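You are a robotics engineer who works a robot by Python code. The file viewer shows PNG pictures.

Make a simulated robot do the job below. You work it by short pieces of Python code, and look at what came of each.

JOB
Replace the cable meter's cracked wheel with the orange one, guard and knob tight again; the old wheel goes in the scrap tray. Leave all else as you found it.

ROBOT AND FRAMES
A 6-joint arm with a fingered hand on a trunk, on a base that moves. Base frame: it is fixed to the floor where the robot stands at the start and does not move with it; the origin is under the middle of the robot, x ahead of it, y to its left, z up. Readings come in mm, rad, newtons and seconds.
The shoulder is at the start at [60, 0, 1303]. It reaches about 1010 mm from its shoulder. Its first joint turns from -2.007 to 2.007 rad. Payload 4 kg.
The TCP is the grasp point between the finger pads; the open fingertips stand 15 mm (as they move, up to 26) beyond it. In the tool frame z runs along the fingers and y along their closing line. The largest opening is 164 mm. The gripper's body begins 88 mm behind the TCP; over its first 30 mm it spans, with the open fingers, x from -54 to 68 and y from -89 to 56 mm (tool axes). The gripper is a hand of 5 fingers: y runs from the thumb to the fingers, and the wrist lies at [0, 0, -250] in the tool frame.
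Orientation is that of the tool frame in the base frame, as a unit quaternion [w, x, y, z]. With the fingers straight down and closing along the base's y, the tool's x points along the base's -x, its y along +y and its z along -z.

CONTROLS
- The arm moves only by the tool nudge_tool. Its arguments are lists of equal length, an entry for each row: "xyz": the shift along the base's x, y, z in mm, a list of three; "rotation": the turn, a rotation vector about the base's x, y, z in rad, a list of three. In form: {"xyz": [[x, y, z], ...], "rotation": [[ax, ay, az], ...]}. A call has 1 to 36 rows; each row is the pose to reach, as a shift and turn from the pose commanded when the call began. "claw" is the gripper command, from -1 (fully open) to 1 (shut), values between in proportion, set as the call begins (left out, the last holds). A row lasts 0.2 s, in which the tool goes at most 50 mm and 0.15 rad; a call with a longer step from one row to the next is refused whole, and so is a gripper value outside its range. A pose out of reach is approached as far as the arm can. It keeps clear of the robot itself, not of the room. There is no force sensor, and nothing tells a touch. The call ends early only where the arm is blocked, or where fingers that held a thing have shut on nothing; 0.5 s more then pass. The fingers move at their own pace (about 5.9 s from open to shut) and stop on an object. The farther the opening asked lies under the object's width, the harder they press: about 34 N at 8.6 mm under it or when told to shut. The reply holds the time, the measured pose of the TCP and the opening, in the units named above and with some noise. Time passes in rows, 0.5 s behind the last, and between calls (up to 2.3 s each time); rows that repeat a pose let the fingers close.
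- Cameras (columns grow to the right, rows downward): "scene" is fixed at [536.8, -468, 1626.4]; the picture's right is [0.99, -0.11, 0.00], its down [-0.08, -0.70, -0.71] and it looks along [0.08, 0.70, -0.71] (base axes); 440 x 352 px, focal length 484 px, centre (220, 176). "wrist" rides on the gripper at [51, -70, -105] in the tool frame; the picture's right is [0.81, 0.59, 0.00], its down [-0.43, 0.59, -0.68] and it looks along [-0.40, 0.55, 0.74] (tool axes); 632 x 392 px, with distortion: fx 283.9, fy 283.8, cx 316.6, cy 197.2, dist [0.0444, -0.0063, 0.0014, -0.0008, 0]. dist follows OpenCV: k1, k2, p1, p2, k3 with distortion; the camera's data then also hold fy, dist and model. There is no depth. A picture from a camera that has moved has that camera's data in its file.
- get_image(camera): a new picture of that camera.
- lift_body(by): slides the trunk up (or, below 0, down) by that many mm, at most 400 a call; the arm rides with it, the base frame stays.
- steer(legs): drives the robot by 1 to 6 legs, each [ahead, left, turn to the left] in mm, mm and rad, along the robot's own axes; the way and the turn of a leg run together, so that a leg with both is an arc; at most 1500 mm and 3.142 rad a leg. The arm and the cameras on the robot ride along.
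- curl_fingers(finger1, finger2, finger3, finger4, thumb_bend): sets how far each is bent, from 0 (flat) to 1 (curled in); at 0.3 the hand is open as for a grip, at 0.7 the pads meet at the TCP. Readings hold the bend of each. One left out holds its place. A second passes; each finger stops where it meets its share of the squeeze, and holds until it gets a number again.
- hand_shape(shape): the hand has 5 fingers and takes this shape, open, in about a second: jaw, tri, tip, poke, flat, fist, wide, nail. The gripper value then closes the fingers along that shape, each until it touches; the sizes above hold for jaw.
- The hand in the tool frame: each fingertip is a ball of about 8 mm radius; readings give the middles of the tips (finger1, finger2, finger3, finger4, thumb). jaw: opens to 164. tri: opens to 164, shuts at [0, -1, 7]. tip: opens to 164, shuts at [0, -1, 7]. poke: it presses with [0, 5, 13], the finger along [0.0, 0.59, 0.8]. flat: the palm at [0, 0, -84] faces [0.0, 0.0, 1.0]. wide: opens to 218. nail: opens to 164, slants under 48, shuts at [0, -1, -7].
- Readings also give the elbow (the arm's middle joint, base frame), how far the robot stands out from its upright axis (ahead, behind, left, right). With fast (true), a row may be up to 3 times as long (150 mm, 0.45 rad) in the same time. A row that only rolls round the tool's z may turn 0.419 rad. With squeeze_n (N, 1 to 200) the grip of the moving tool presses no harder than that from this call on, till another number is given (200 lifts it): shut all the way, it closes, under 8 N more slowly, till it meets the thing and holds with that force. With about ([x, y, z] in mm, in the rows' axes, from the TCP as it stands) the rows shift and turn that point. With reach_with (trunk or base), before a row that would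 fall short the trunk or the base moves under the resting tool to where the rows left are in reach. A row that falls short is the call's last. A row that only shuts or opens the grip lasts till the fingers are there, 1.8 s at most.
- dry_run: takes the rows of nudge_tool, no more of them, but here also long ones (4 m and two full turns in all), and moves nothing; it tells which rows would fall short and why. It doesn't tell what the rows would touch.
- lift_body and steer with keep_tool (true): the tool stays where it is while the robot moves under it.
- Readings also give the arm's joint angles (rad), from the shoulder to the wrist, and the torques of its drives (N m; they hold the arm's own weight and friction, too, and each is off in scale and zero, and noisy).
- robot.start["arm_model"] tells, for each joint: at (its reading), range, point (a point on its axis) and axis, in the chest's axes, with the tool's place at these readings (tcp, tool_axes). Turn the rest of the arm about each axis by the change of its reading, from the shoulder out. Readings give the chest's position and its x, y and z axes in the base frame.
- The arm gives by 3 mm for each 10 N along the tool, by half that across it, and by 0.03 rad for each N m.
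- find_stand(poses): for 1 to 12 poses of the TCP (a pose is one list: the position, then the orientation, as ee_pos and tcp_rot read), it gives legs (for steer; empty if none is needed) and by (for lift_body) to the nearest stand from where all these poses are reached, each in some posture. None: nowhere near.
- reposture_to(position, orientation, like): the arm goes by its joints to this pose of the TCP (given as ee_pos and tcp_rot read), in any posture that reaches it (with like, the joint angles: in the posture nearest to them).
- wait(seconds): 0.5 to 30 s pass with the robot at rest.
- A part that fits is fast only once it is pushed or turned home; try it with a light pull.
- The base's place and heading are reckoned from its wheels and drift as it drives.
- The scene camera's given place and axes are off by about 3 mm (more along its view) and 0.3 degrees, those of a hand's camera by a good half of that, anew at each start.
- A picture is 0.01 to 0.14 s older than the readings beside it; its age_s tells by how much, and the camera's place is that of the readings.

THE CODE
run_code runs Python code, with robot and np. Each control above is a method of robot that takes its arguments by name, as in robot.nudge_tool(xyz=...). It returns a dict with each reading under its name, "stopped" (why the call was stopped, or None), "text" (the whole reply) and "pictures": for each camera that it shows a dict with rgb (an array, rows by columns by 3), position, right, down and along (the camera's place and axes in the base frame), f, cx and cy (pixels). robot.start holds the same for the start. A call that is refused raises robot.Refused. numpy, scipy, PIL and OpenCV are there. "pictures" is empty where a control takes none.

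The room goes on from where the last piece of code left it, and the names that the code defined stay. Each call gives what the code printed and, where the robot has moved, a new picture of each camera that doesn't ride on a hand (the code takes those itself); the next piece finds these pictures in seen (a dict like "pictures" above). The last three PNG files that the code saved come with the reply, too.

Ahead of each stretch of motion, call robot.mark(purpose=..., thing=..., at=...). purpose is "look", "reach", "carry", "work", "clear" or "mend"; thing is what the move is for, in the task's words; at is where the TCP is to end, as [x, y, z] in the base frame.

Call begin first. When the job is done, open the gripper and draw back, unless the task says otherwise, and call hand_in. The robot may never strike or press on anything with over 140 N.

Request:
begin()

```text
The code runs in /workdir/runs/start0.
time_s: 0.0
ee_pos: [398.2, -296.5, 964.5]
tcp_rot: [-0.001, 0.0, 1.0, 0.001]
grip_width: 163.9
shape: jaw
bend: [0.3, 0.3, 0.3, 0.3, 0.3]
fingertips: [[85.3, -27.5, 6.6], [52.7, 73.8, 7.1], [-53.6, 72.5, 7.1], [-85.0, -27.8, 6.7], [-1.0, -90.2, 7.2]]
joint angles: [0.721, 0.634, 0.0, 2.066, 0.0, 0.442, -2.292]
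joint torques: [0.25, -17.57, -0.41, -5.37, -0.11, 0.1, 0.02]
elbow: [241.6, -160.0, 1564.8]
trunk travel left (down, up): [-831.0, 159.0]
robot x, y, heading: [-0.2, 1.7, 0.002]
stands out: [495.0, 342.0, 308.0, 395.0]
chest position: [0.8, -0.8, 1302.5]
chest axes: [[1.0, 0.0, -0.0011], [0.0, 1.0, 0.0004], [0.0011, -0.0004, 1.0]]
at 0 s; pictures: scene
```

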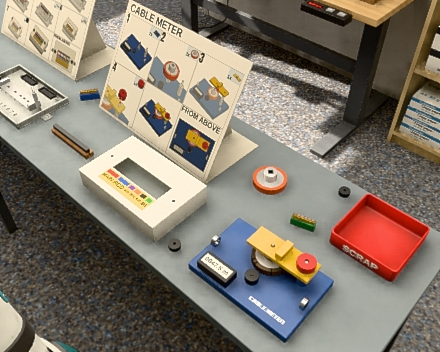

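```python
from PIL import Image
import cv2
print(robot.start.keys())
print(robot.start['arm_model'])
s=robot.get_image(camera='scene'); w=robot.get_image(camera='wrist')
S=s['pictures']['scene']; W=w['pictures']['wrist']
print({k:v for k,v in S.items() if k!='rgb'});print({k:v for k,v in W.items() if k!='rgb'})
def crop(rgb,box,k,name):
    im=Image.fromarray(rgb).crop(box); im=im.resize((int(im.width*k),int(im.height*k)),Image.BICUBIC); im.save(name)
crop(S['rgb'],(95,0,265,190),6,'a.png')
crop(S['rgb'],(180,150,440,350),4.5,'b.png')
crop(W['rgb'],(0,0,632,392),2,'c.png')
```

```text
dict_keys(['stopped', 'text', 'time_s', 'ee_pos', 'tcp_rot', 'grip_width', 'shape', 'bend', 'fingertips', 'joint angles', 'joint torques', 'elbow', 'trunk travel left (down, up)', 'robot x, y, heading', 'stands out', 'chest position', 'chest axes', 'pictures', 'arm_model'])
{'at': [0.7203, 0.63425, 0.0, 2.0656, -0.00035, 0.44174, -2.29092], 'range': [[-1.95477, 1.95477], [-0.31416, 2.70526], [0.0, 0.0], [0.03491, 2.56563], [-2.86234, 2.86234], [-1.41372, 1.41372], [-3.00197, 3.00197]], 'point': [[58.7, 0.5, -99.6], [58.6, 0.5, 0.4], [105.6, -40.8, 85.7], [239.0, -158.0, 261.7], [307.2, -217.7, 161.5], [395.7, -295.3, -86.9], [395.8, -295.3, -156.9]], 'axis': [[0.0011, -0.0004, -1.0], [0.6596, 0.7516, 0.0004], [0.0, 0.0, 0.0], [0.6596, 0.7516, 0.0004], [0.3222, -0.2823, -0.9036], [0.6594, 0.7518, 0.0003], [0.001, -0.0004, -1.0]], 'slides': [False, False, False, False, False, False, False], 'tcp': [396.0, -295.4, -336.9], 'tool_axes': [[-1.0, 0.0, -0.001], [0.0, 1.0, -0.0004], [0.001, -0.0004, -1.0]]}
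{'position': array([ 536.8, -468. , 1626.4]), 'right': array([ 0.9934, -0.1147,  0.    ]), 'down': array([-0.0812, -0.7033, -0.7062]), 'along': array([ 0.081 ,  0.7015, -0.708 ]), 'f': 483.6, 'cx': 220.0, 'cy': 176.0, 'age_s': 0.037}
{'position': array([ 348.2, -366.6, 1068.9]), 'right': array([-0.8085,  0.5885,  0.0009]), 'down': array([0.4338, 0.595 , 0.6766]), 'along': array([ 0.3976,  0.5474, -0.7364]), 'f': 283.9, 'cx': 316.6, 'cy': 197.2, 'fy': 283.8, 'dist': array([ 0.0444, -0.0063,  0.0014, -0.0008,  0.    ]), 'model': 'radial', 'age_s': 0.033}
at 0 s; pictures: a.png, b.png, c.png
```

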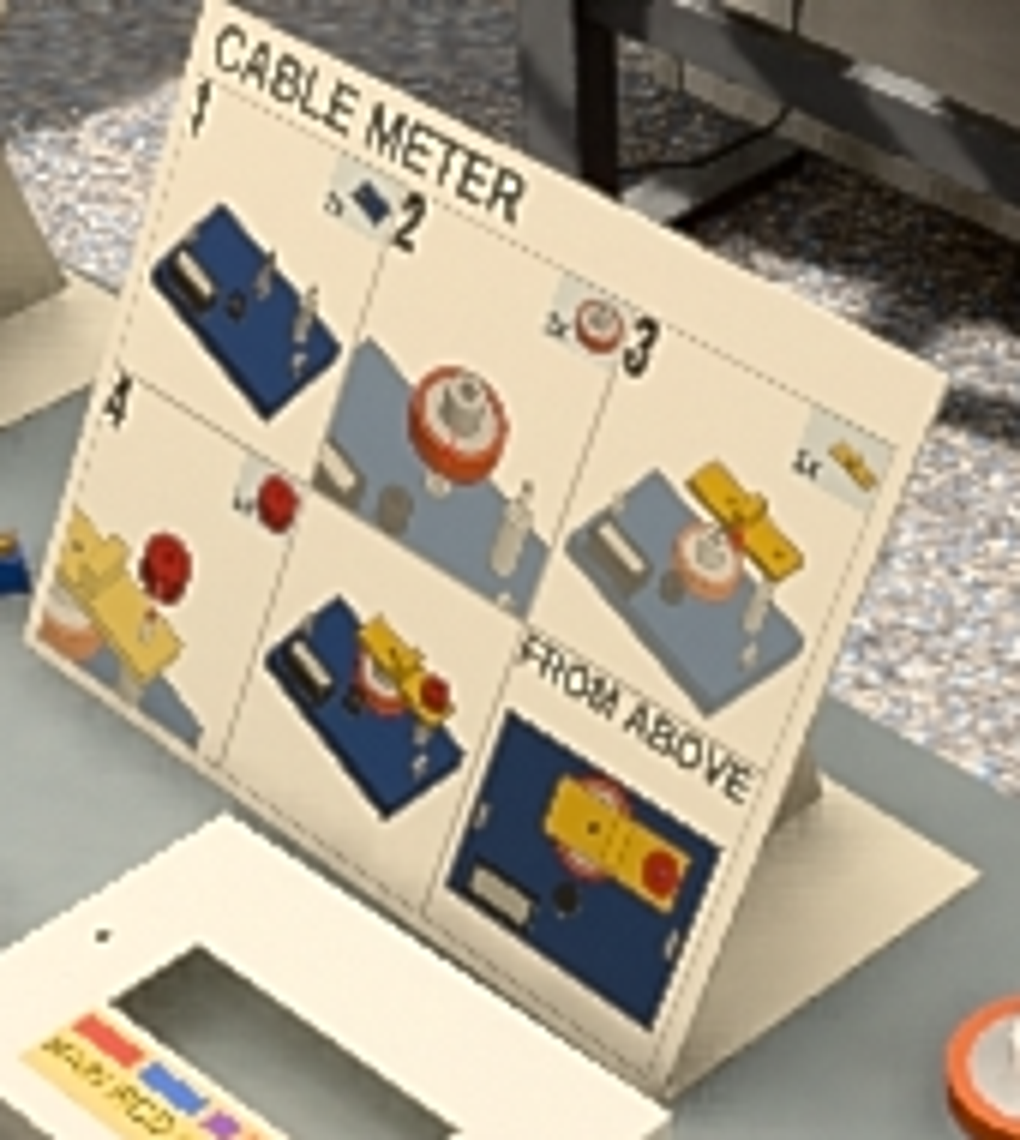

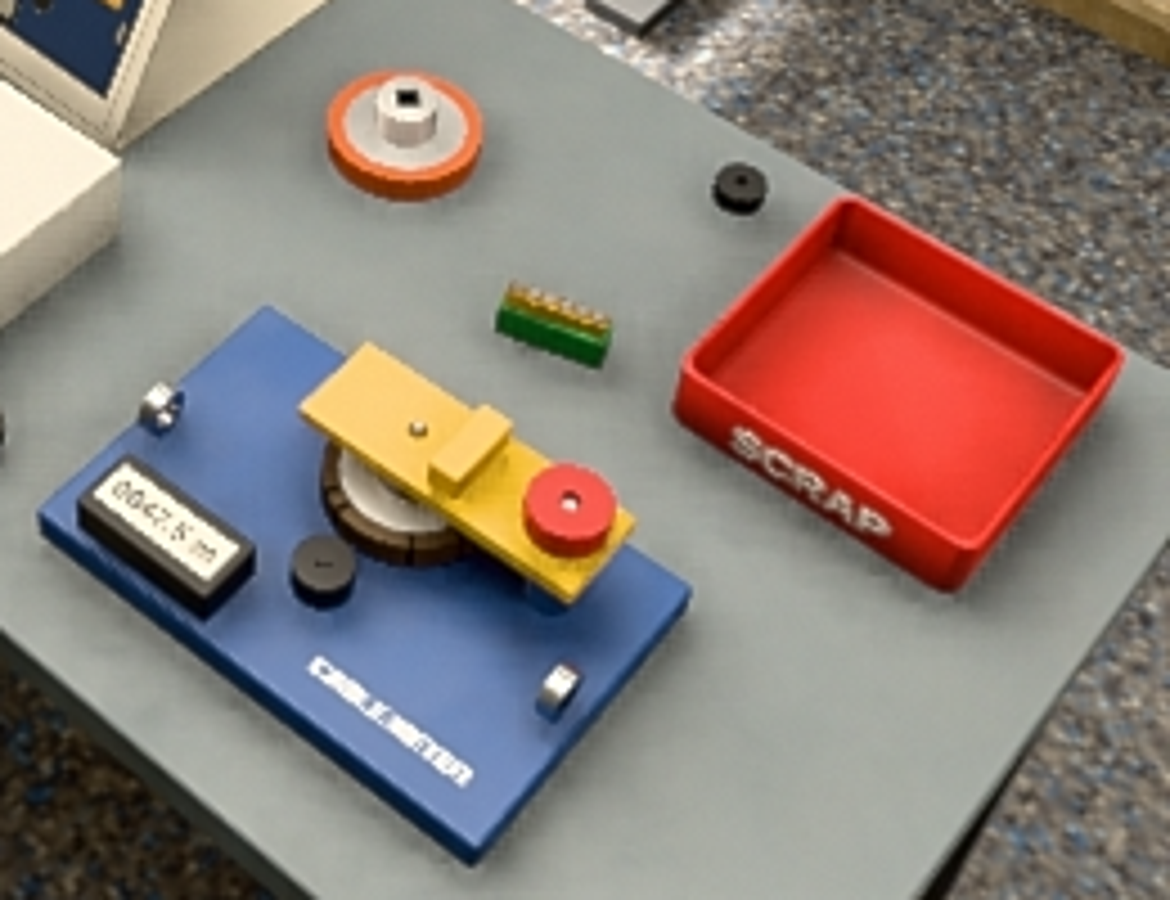

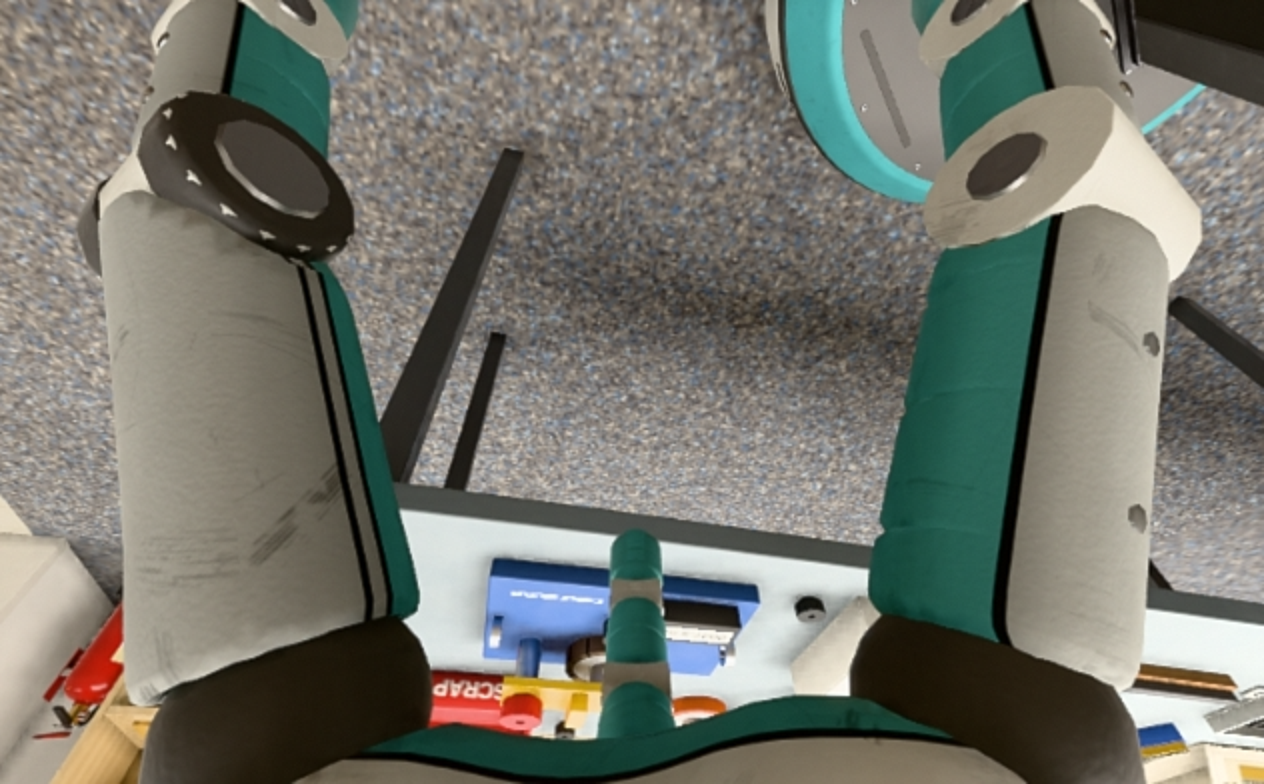

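```python
from scipy.spatial.transform import Rotation as Rot
from scipy.optimize import least_squares
np.set_printoptions(precision=3,suppress=True)
def grab(cam,n=1):
    ps=[robot.get_image(camera=cam)['pictures'][cam] for i in range(n)]
    P=dict(ps[-1]); P['rgb']=np.clip(np.mean([p['rgb'].astype(float) for p in ps],0)+.5,0,255).astype(np.uint8)
    for k in ['position','right','down','along']: P[k]=np.mean([p[k] for p in ps],0)
    return P
def Kd(P):
    return np.array([[P['f'],0,P['cx']],[0,P.get('fy',P['f']),P['cy']],[0,0,1.]]),np.array(P.get('dist',np.zeros(5)),float)
def ray(P,uv):
    K,d=Kd(P); x,y=cv2.undistortPoints(np.array([[uv]],float),K,d)[0,0]
    v=x*P['right']+y*P['down']+P['along']; return np.array(P['position']),v/np.linalg.norm(v)
def onz(P,uv,z):
    o,v=ray(P,uv); return o+v*(z-o[2])/v[2]
def proj(P,X):
    X=np.atleast_2d(np.array(X,float)); R=np.array([P['right'],P['down'],P['along']]); c=(X-P['position'])@R.T
    K,d=Kd(P); return cv2.projectPoints(c,np.zeros(3),np.zeros(3),K,d)[0][:,0]
def tri(obs):
    A=np.zeros((3,3));b=np.zeros(3);rs=[ray(P,uv) for P,uv in obs]
    for o,v in rs:
        M=np.eye(3)-np.outer(v,v);A+=M;b+=M@o
    X=np.linalg.solve(A,b); return X,[round(float(np.linalg.norm(np.cross(X-o,v))),2) for o,v in rs]
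from PIL import ImageDraw
def view(P,box,k,name,pts=None,lines=None,step=10):
    im=Image.fromarray(P['rgb']).crop(box); im=im.resize((int(im.width*k),int(im.height*k)),Image.BICUBIC); d=ImageDraw.Draw(im)
    T=lambda u,v:((u-box[0]+.5)*k,(v-box[1]+.5)*k)
    for u in range((box[0]//step+1)*step,box[2],step):
        x=T(u,0)[0]; d.line([x,0,x,6],fill='cyan'); d.text((x-8,8),str(u),fill='cyan')
    for v in range((box[1]//step+1)*step,box[3],step):
        y=T(0,v)[1]; d.line([0,y,6,y],fill='cyan'); d.text((8,y-5),str(v),fill='cyan')
    if pts is not None:
        for u,v in proj(P,pts):
            x,y=T(u,v); d.line([x-5,y,x+5,y],fill='lime'); d.line([x,y-5,x,y+5],fill='lime')
    if lines is not None:
        for L in lines:
            d.line([T(u,v) for u,v in proj(P,L)],fill='lime')
    im.save(name)
S0=grab('scene',8); W0=grab('wrist',6)
view(S0,(235,215,335,300),11,'a.png')
view(S0,(245,155,295,200),18,'b.png')
view(W0,(200,260,420,380),6,'c.png')
print(robot.get_image(camera='scene')['text'])
```

```text
taken
at 0 s; pictures: a.png, b.png, c.png
```

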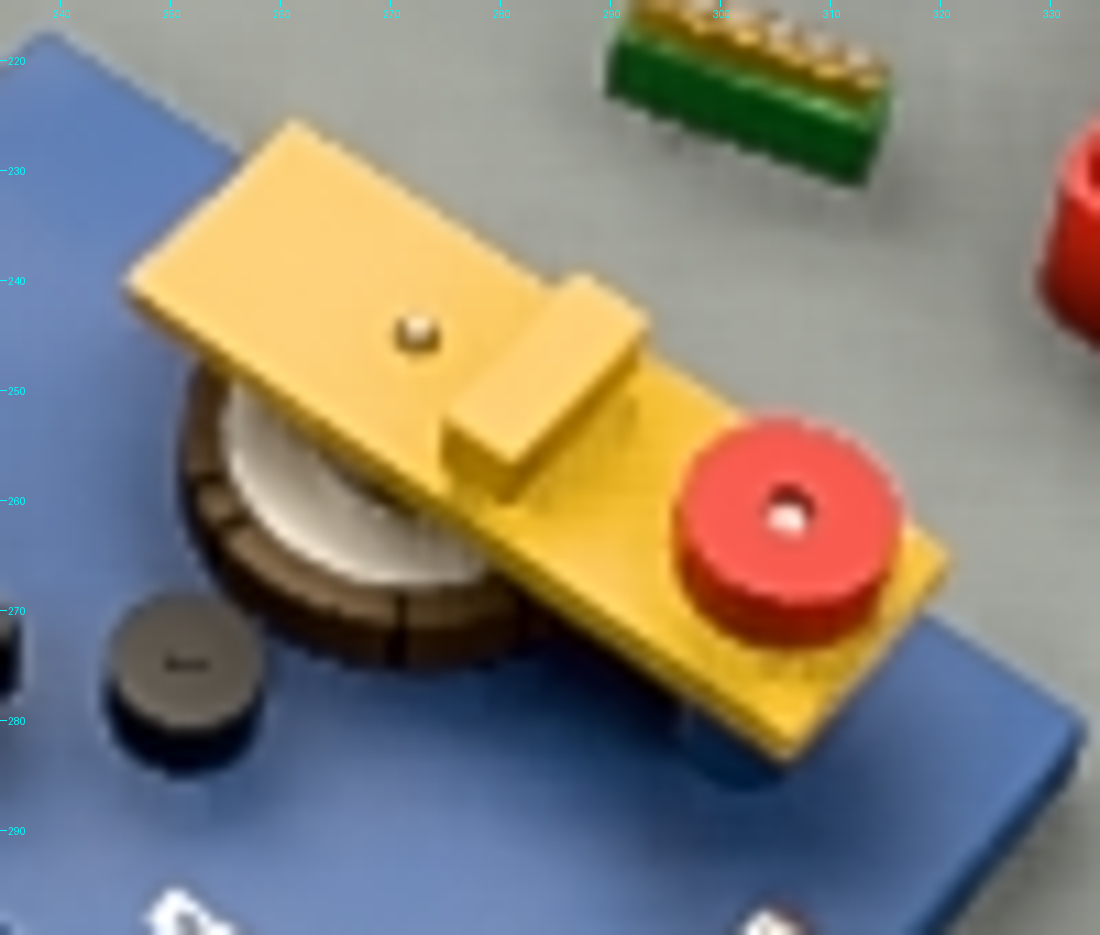

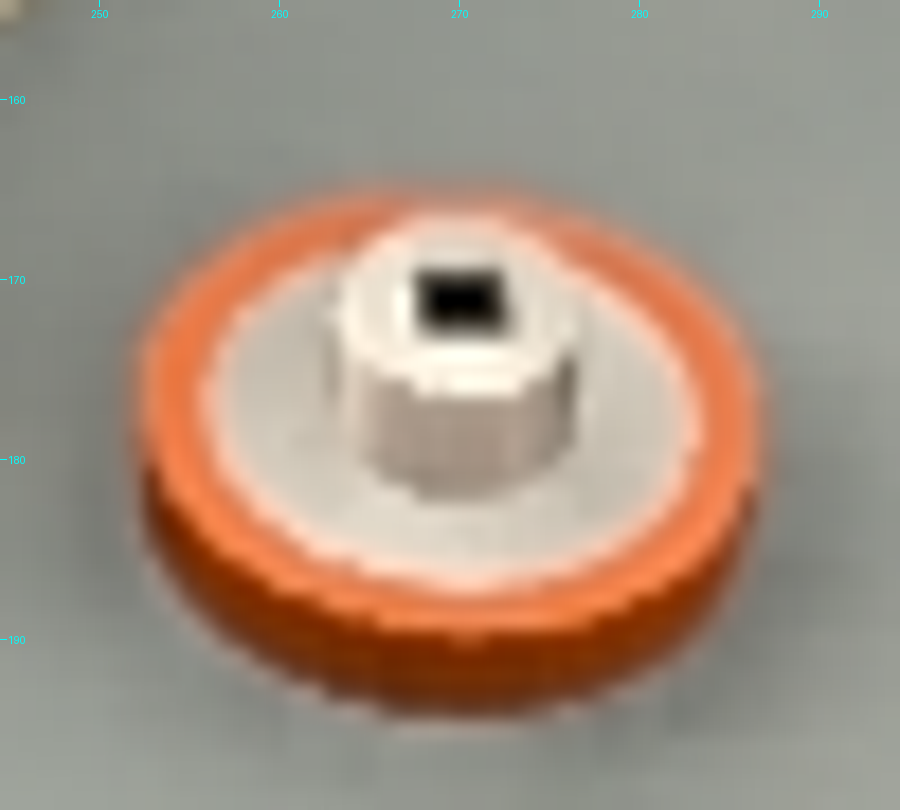

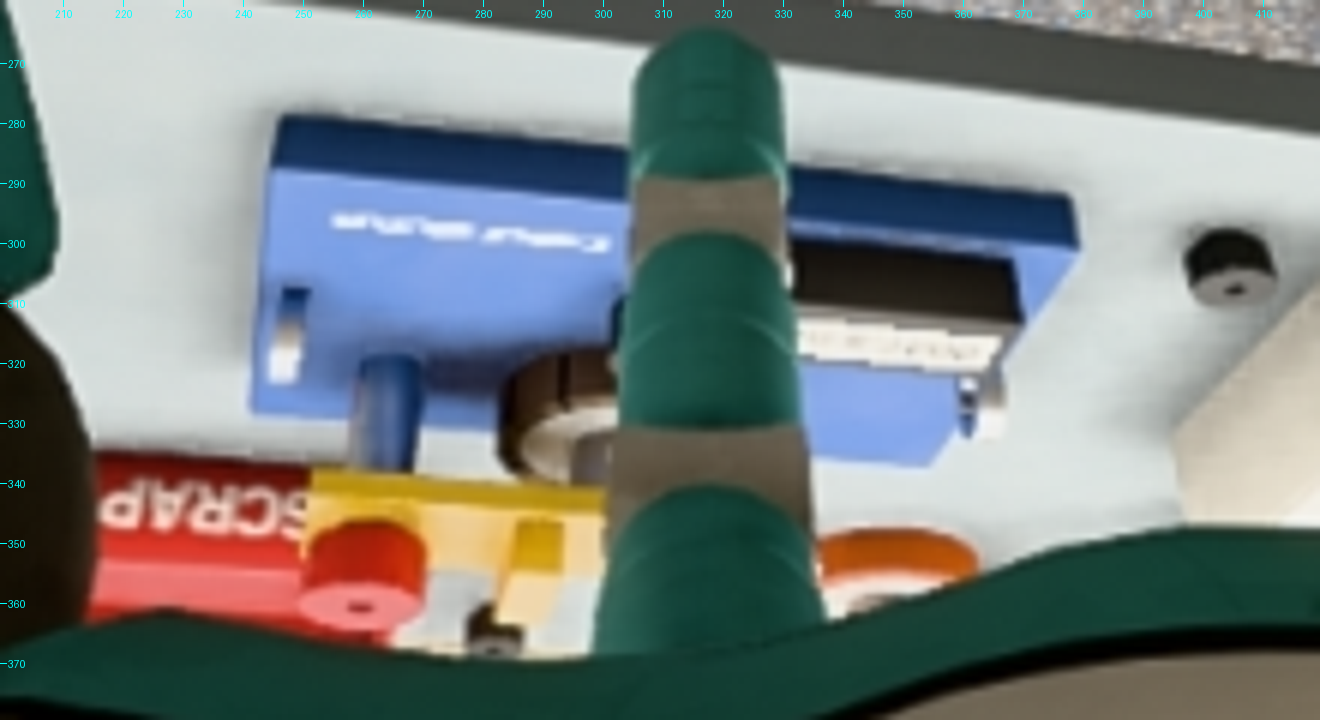

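```python
print('knob',tri([(S0,(306.2,260.7)),(W0,(259.6,360.6))]))
print('guard near corner top',tri([(S0,(306.5,281.2)),(W0,(251.3,341.7))]))
print('plate near right top',tri([(S0,(284.5,338)),(W0,(244.5,287.3))]))
print('plate near left top',tri([(S0,(188.3,263.8)),(W0,(379.5,301))]))
print('plate far left top',tri([(S0,(239,217.3)),(W0,(354.5,337))]))
print('plate far right top',tri([(S0,(333.3,280.5)),(W0,(241,328))]))
print('black thing',tri([(S0,(174.3,243.5)),(W0,(405.3,307.5))]))
view(S0,(160,205,345,350),6,'a.png')
view(S0,(100,10,255,185),6.5,'b.png')
view(S0,(160,30,205,95),16,'c.png')
```

```text
knob (array([753.54 ,  23.869, 890.292]), [1.94, 1.94])
guard near corner top (array([749.457,  -5.973, 869.274]), [1.97, 1.97])
plate near right top (array([696.521, -86.593, 821.564]), [2.57, 2.57])
plate near left top (array([539.704,  92.128, 818.06 ]), [2.34, 2.34])
plate far left top (array([657.282, 200.707, 817.592]), [2.07, 2.07])
plate far right top (array([814.789,  19.258, 820.858]), [1.95, 1.95])
black thing (array([514.596, 148.385, 814.413]), [2.63, 2.63])
at 0 s; pictures: a.png, b.png, c.png
```

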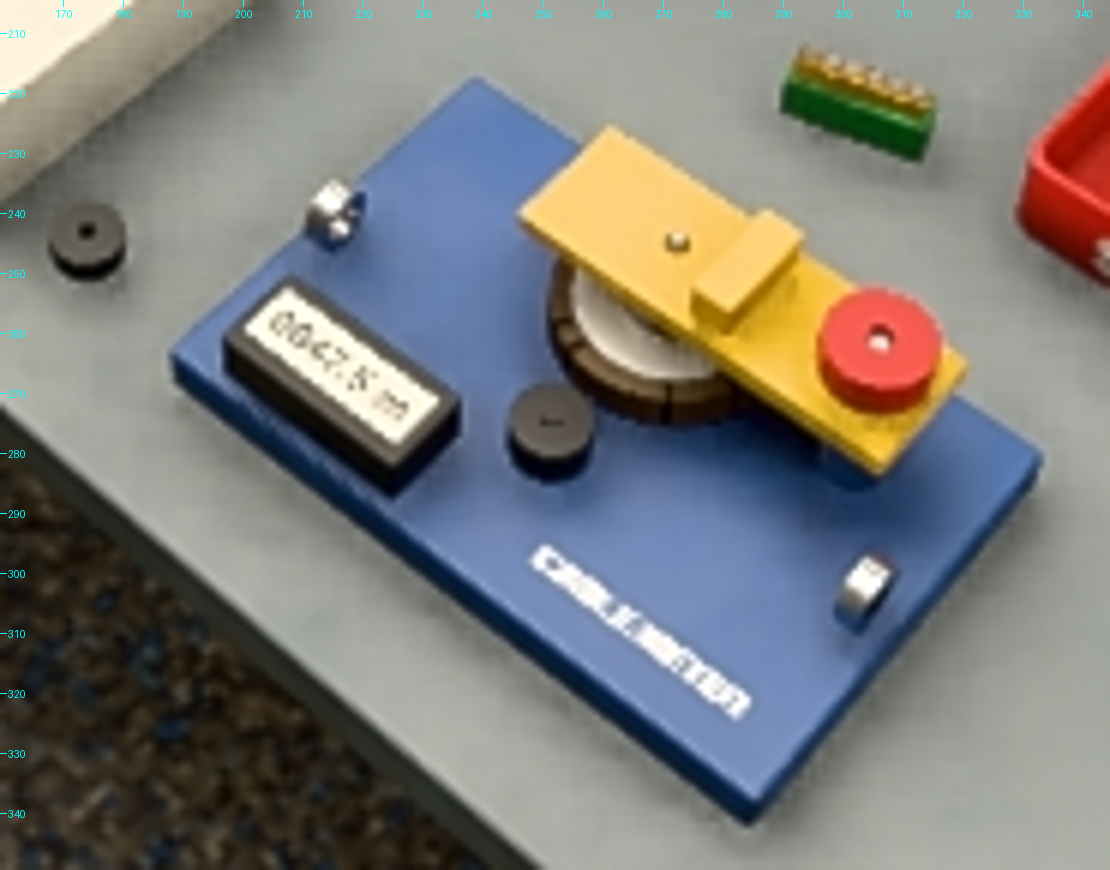

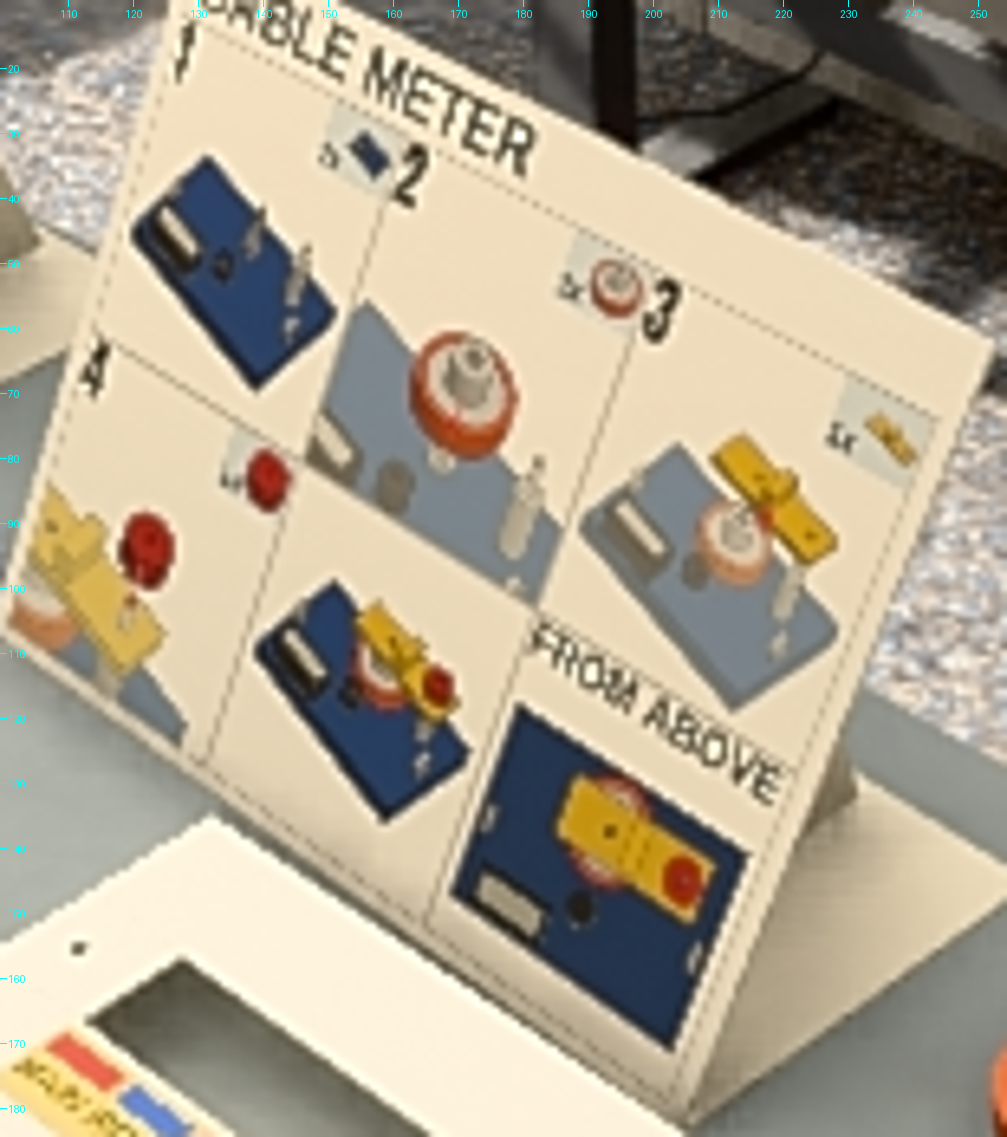

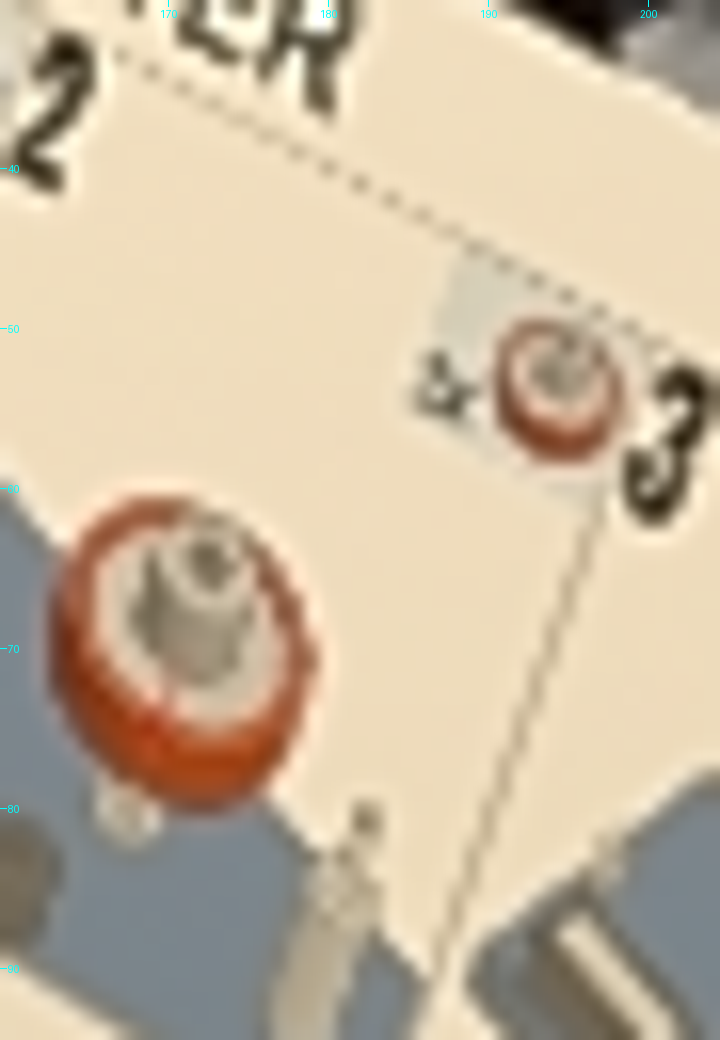

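```python
g=[onz(S0,uv,869) for uv in [(245.8,240),(261.3,225.2),(321,265.2),(306.5,281.7)]]
print(np.array(g)); print([np.linalg.norm(g[i]-g[i-1]) for i in range(4)])
print('pin',onz(S0,(272.4,245.2),869))
print('knob',onz(S0,(306.2,260.7),889),onz(S0,(296.3,261.5),889),onz(S0,(316.3,261.5),889))
r=[onz(S0,uv,883) for uv in [(274.7,252.3),(287.3,239.2),(293.5,243.5),(281,256.5)]]
print(np.array(r)); print([np.linalg.norm(r[i]-r[i-1]) for i in range(4)]); print(onz(S0,(280.7,260.5),869))
print('new wheel',onz(S0,(270,171.2),839),onz(S0,(269.6,177.3),819),onz(S0,(252.3,177.3),819),onz(S0,(286.9,177.3),819))
print('tray',[onz(S0,(180+u/4.5,150+v/4.5),840) for u,v in [(682,360),(845,195),(1125,350),(970,550)]])
print('green',onz(S0,(303,222),815))
print('table edge',[onz(S0,uv,805) for uv in [(160,272),(249,350),(385,350),(439,268),(439,231),(295,150)]])
print('card',[onz(S0,uv,805) for uv in [(205,183),(258,146)]])
print('box',[onz(S0,uv,845) for uv in [(207,186),(155,228),(80,168),(133,135)]])
print(robot.find_stand(poses=[[753,24,880,0,0,1,0],[753,24,1000,0,0,1,0],[730,330,830,0,0,1,0],[940,130,830,0,0,1,0]]))
```

```text
[[653.276 101.195 869.   ]
 [689.841 134.303 869.   ]
 [783.913  26.978 869.   ]
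 [748.415  -4.907 869.   ]]
[np.float64(142.5092939836613), np.float64(49.32677513209463), np.float64(142.71700980979242), np.float64(47.71573847112736)]
pin [702.518  82.867 869.   ]
knob [753.004  26.63  889.   ] [734.576  26.985 889.   ] [770.951  22.785 889.   ]
[[700.602  55.98  883.   ]
 [730.603  83.426 883.   ]
 [740.167  72.014 883.   ]
 [710.403  45.242 883.   ]]
[np.float64(14.539125178996711), np.float64(40.66164972362705), np.float64(14.889852387192585), np.float64(40.0333728249274)]
[711.257  45.999 869.   ]
new wheel [744.06  314.493 839.   ] [744.558 314.318 819.   ] [704.14  318.985 819.   ] [784.976 309.651 819.   ]
tray [array([837.713, 128.163, 840.   ]), array([946.081, 219.665, 840.   ]), array([1042.276,  110.443,  840.   ]), array([931.121,  13.866, 840.   ])]
green [791.965 175.653 815.   ]
table edge [array([480.274,  89.922, 805.   ]), array([631.871, -91.   , 805.   ]), array([ 870.386, -118.54 ,  805.   ]), array([1039.4  ,   34.936,  805.   ]), array([1080.321,  125.475,  805.   ]), array([830.319, 416.524, 805.   ])]
card [array([592.853, 326.702, 805.   ]), array([739.736, 442.349, 805.   ])]
box [array([593.698, 278.188, 845.   ]), array([475.745, 171.219, 845.   ]), array([306.48 , 369.534, 845.   ]), array([427.294, 474.512, 845.   ])]
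{'stopped': None, 'text': 'legs: [[300.0, 0.0, 0.0]]\nby: -100.0', 'legs': [[300.0, 0.0, 0.0]], 'by': -100.0, 'pictures': {}}
at 0 s; pictures: scene
```

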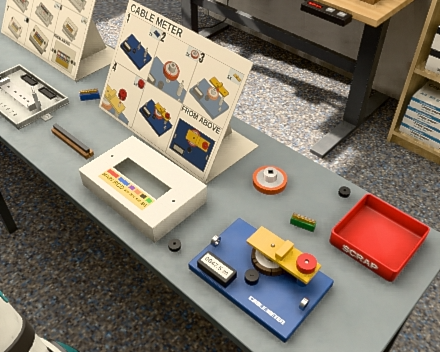

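```python
for uv in [(256,76),(249,168),(590,151)]: print(onz(W0,uv,0))
for z in (150,300):
    print(z,[onz(W0,uv,z).round() for uv in [(385,10),(395,55),(420,85),(460,100),(575,65),(600,47)]])
print(onz(S0,(12,232),0))
view(S0,(0,180,260,352),4.5,'a.png',step=20)
view(W0,(340,0,632,220),4,'b.png',step=20)
```

```text
[ 750.123 -188.065    0.   ]
[1070.827   93.056    0.   ]
[-191.615  903.918    0.   ]
150 [array([ 289., -131.,  150.]), array([315., -12., 150.]), array([290., 117., 150.]), array([203., 242., 150.]), array([-102.,  337.,  150.]), array([-162.,  321.,  150.])]
300 [array([ 299., -170.,  300.]), array([321., -70., 300.]), array([299.,  38., 300.]), array([227., 143., 300.]), array([-28., 222., 300.]), array([-79., 209., 300.])]
[-195.64   910.491    0.   ]
at 0 s; pictures: a.png, b.png
```

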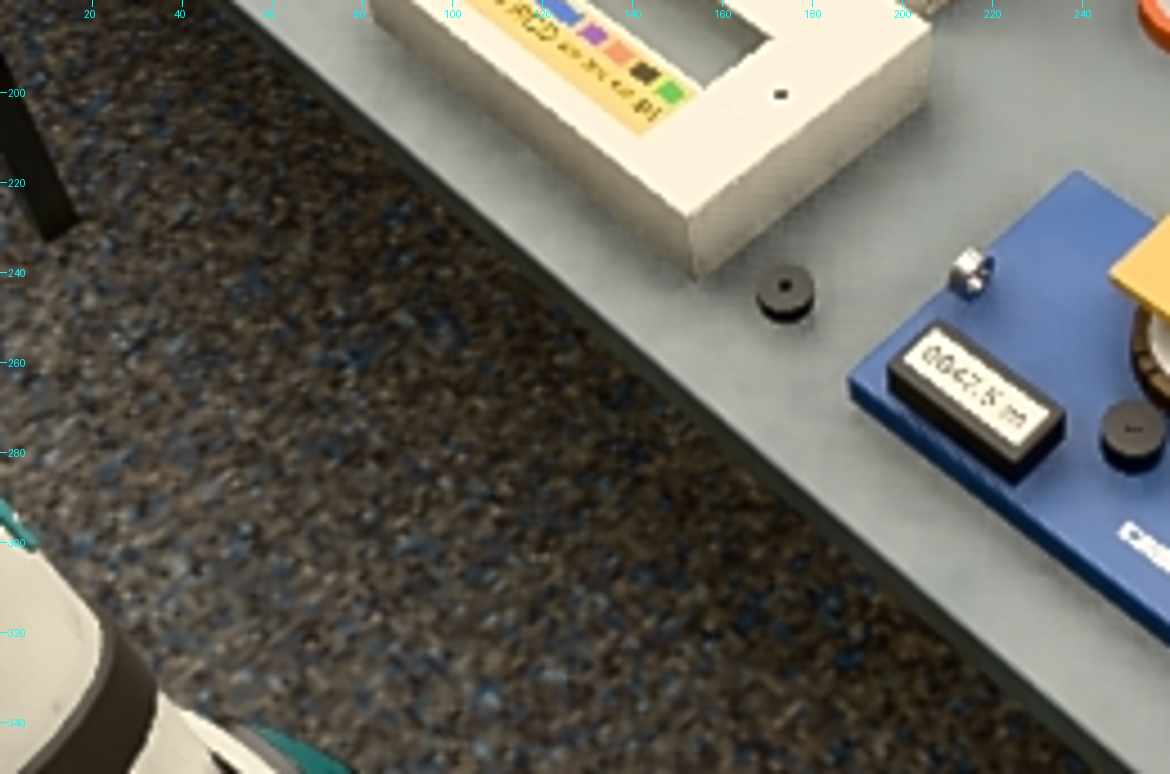

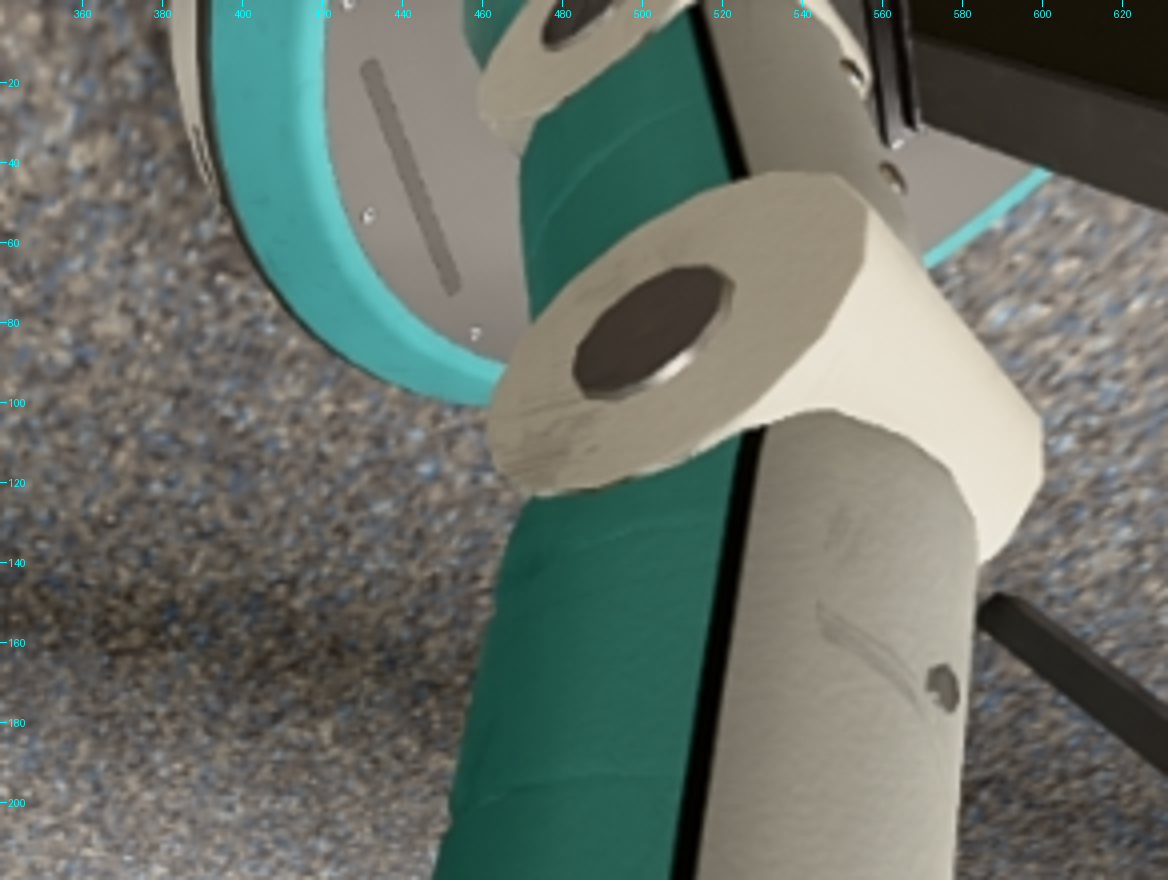

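```python
robot.mark(purpose='reach',thing='knob',at=[750,-150,965])
r=robot.steer(legs=[[181,-262,0.7]])
print(r['text'])
ps=[robot.get_image(camera='wrist') for i in range(4)]
print(ps[0].keys())
for p in ps: p=p['pictures']['wrist']; print(p['position'],p['along'])
W1=grab('wrist',4)
view(W1,(0,0,632,392),2,'a.png',step=40)
```

```text
time_s: 2.4
ee_pos: [748.6, -144.9, 965.0]
tcp_rot: [-0.001, -0.348, 0.937, 0.0]
grip_width: 163.9
shape: jaw
bend: [0.3, 0.3, 0.3, 0.3, 0.3]
fingertips: [[85.3, -27.5, 6.6], [52.7, 73.8, 7.1], [-53.6, 72.5, 7.1], [-85.0, -27.8, 6.7], [-1.0, -90.2, 7.2]]
joint angles: [0.721, 0.634, 0.0, 2.066, -0.002, 0.442, -2.292]
joint torques: [0.52, -17.22, -0.34, -5.79, -0.07, 0.14, 0.07]
elbow: [541.4, -142.0, 1564.5]
trunk travel left (down, up): [-831.0, 159.0]
robot x, y, heading: [252.9, -180.3, 0.717]
stands out: [493.0, 343.0, 311.0, 395.0]
chest position: [255.3, -179.6, 1302.4]
chest axes: [[0.7571, 0.6533, -0.0005], [-0.6533, 0.7571, -0.0001], [0.0003, 0.0004, 1.0]]
dict_keys(['stopped', 'text', 'taken', 'pictures'])
[ 756.4 -232.  1069.2] [-0.058  0.674 -0.737]
[ 756.4 -232.  1069.2] [-0.058  0.674 -0.737]
[ 756.4 -232.  1069.2] [-0.058  0.674 -0.737]
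[ 756.4 -232.  1069.2] [-0.058  0.674 -0.737]
at 2 s; pictures: scene, a.png
```

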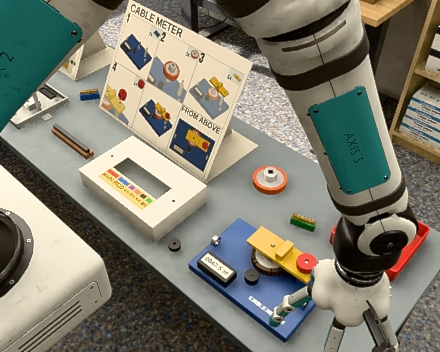

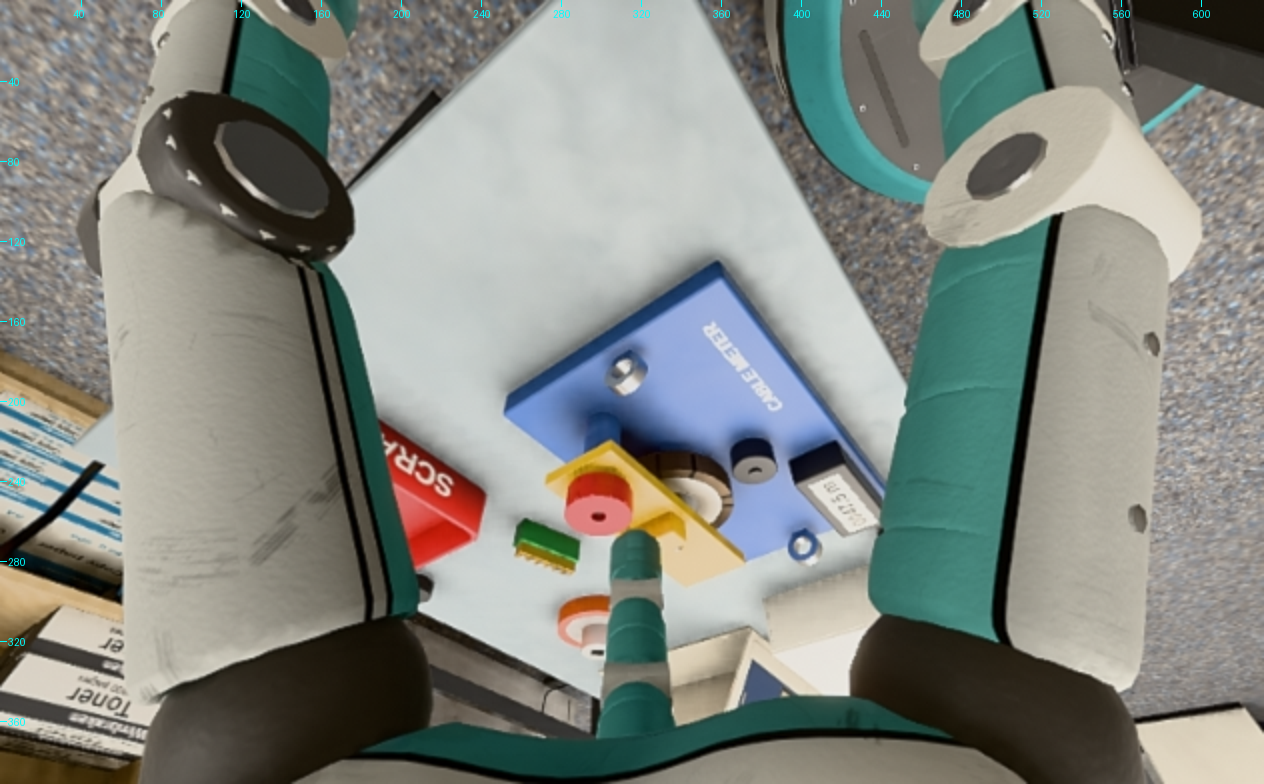

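```python
view(W1,(245,190,405,335),7,'a.png',pts=[[753,26,889],[702.5,83,869]])
print(onz(W1,(299,257.7),889),onz(W1,(340,273.3),869))
R0=Rot.from_quat([0,1,0,0])
def rq(q): return Rot.from_quat([q[1],q[2],q[3],q[0]])
def yawof(r):
    M=(rq(r['tcp_rot'])*R0.inv()).as_matrix(); return np.arctan2(M[1,0],M[0,0])
def tilt(r): return rq(r['tcp_rot']).as_matrix()[:2,2]
print(yawof(r))
cmd=dict(p=np.array(r['ee_pos'],float),yaw=yawof(r))
LOG=[]
def brief(r):
    LOG.append((cmd['p'].copy(),cmd['yaw'],{k:v for k,v in r.items() if k!='pictures'}))
    print('t',r['time_s'],'stop',r['stopped'],'pos',r['ee_pos'],'cmd',cmd['p'].round(1),'yaw %.3f cmd %.3f'%(cmd['yaw']+(yawof(r)-cmd['yaw']+np.pi)%(2*np.pi)-np.pi,cmd['yaw']),'tilt',tilt(r),'w',r['grip_width'])
    print('   q',r['joint angles'],'tau',r['joint torques'])
def path(wps,step=40,rstep=0.14):
    cur=np.r_[cmd['p'],cmd['yaw']]; rows=[]
    for w in wps:
        w=np.array(w,float); st=w[4] if len(w)>4 else step; w=w[:4]
        n=max(1,int(np.ceil(max(np.linalg.norm((w-cur)[:3])/st,abs(w[3]-cur[3])/rstep)-1e-9)))
        rows+=[cur+(w-cur)*(i+1)/n for i in range(n)]; cur=w
    return np.array(rows)
def run(rows,**kw):
    global r
    rows=np.array(rows,float)
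    for i in range(0,len(rows),36):
        c=rows[i:i+36]
        r=robot.nudge_tool(xyz=(c[:,:3]-cmd['p']).tolist(),rotation=[[0,0,float(a-cmd['yaw'])] for a in c[:,3]],**kw)
        cmd['p']=c[-1,:3].copy(); cmd['yaw']=float(c[-1,3]); brief(r)
        if r['stopped']: print(r['text']); raise RuntimeError('stopped')
    return r
def dry(rows):
    c=np.array(rows,float); return robot.dry_run(xyz=(c[:,:3]-cmd['p']).tolist(),rotation=[[0,0,float(a-cmd['yaw'])] for a in c[:,3]])['text']
print(dry(path([[753,25,945,-2],[753,25,925,-4.05],[753,25,887,-4.05]],step=100,rstep=.4)))
```

```text
[753.516  21.835 889.   ] [700.133  78.945 869.   ]
0.7112188299607279
every row is in reach
fingertips at the last pose, as now bent (base frame): [[827.0, -25.0, 880.0], [728.0, -61.0, 880.0], [663.0, 22.0, 880.0], [723.0, 109.0, 880.0], [824.0, 81.0, 880.0]]
at 2 s; pictures: scene, a.png
```

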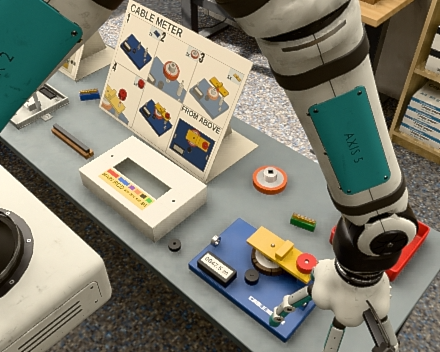

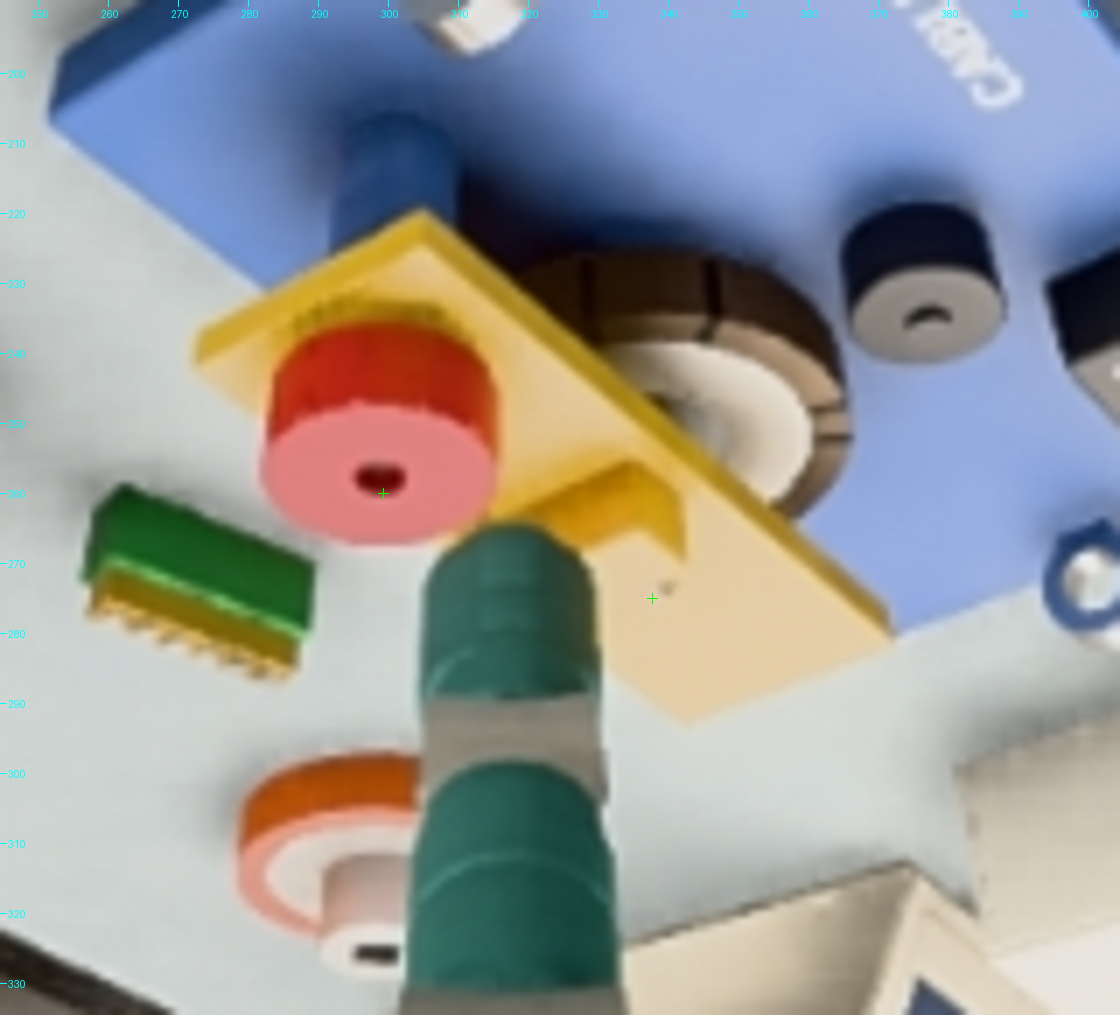

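```python
robot.mark(purpose='reach',thing='knob',at=[753,23,888])
run(path([[752,-25,955,-0.9]],rstep=.148)); W2=grab('wrist',4); r2=r
run(path([[753,22,940,-2.5]],rstep=.148)); W3=grab('wrist',4); r3=r
view(W2,(0,0,632,392),2,'a.png',step=40)
view(W3,(0,0,632,392),2,'b.png',step=40)
```

```text
t 5.7 stop None pos [751.2, -25.7, 956.2] cmd [752. -25. 955.] yaw -0.902 cmd -0.900 tilt [-0.002  0.005] w 163.9
   q [0.466, 0.679, 0.0, 2.009, 0.014, 0.454, -0.436] tau [-0.32, -17.72, -0.51, -5.16, -0.12, 0.01, 0.07]
t 8.3 stop None pos [750.9, 23.4, 940.6] cmd [753.  22. 940.] yaw -2.499 cmd -2.500 tilt [-0.002 -0.001] w 163.9
   q [0.365, 0.738, 0.0, 1.948, 0.0, 0.456, 1.274] tau [0.66, -19.16, -0.41, -5.48, 0.04, 0.02, -0.02]
at 8 s; pictures: scene, a.png, b.png
```

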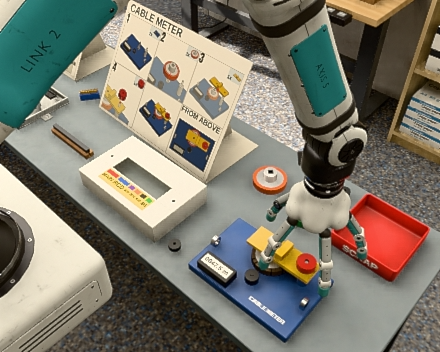

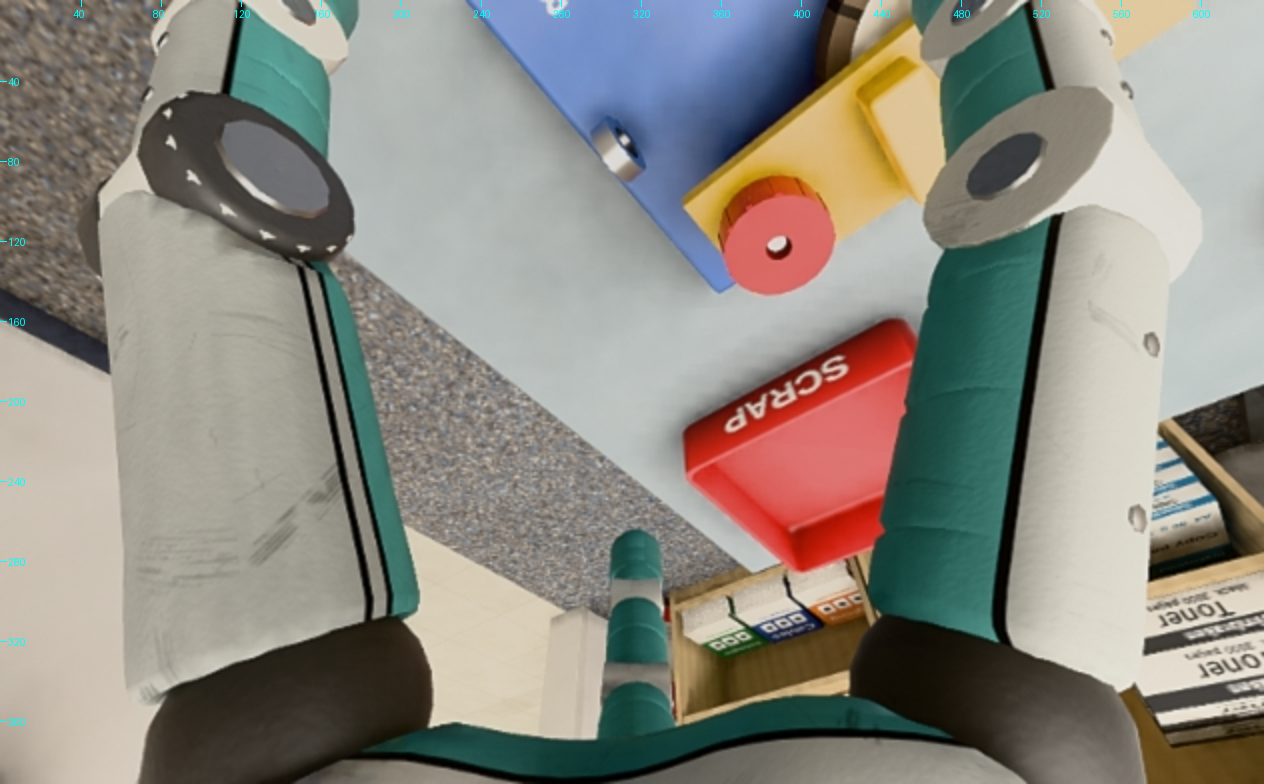

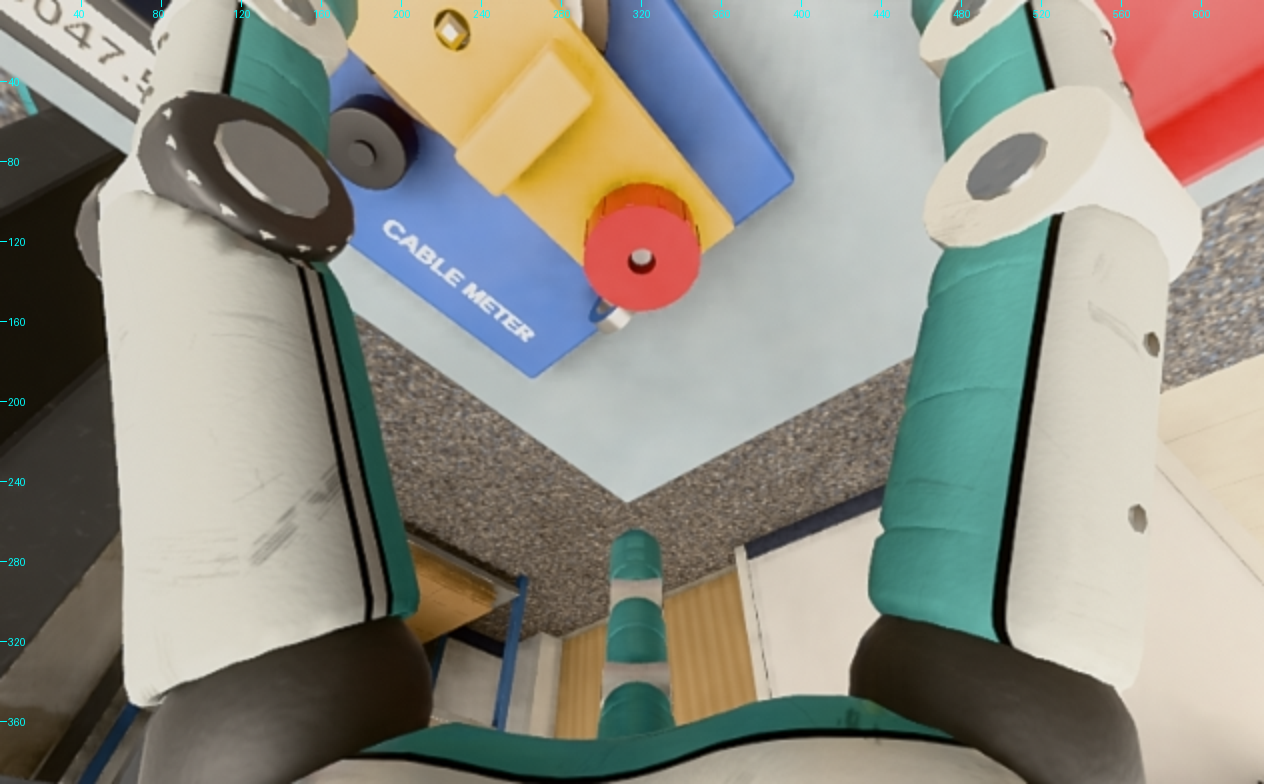

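```python
view(W2,(330,15,480,155),8,'a.png')
view(W3,(205,0,405,195),6,'b.png')
view(W3,(205,0,250,35),24,'c.png')
```

```text
at 8 s; pictures: a.png, b.png, c.png
```

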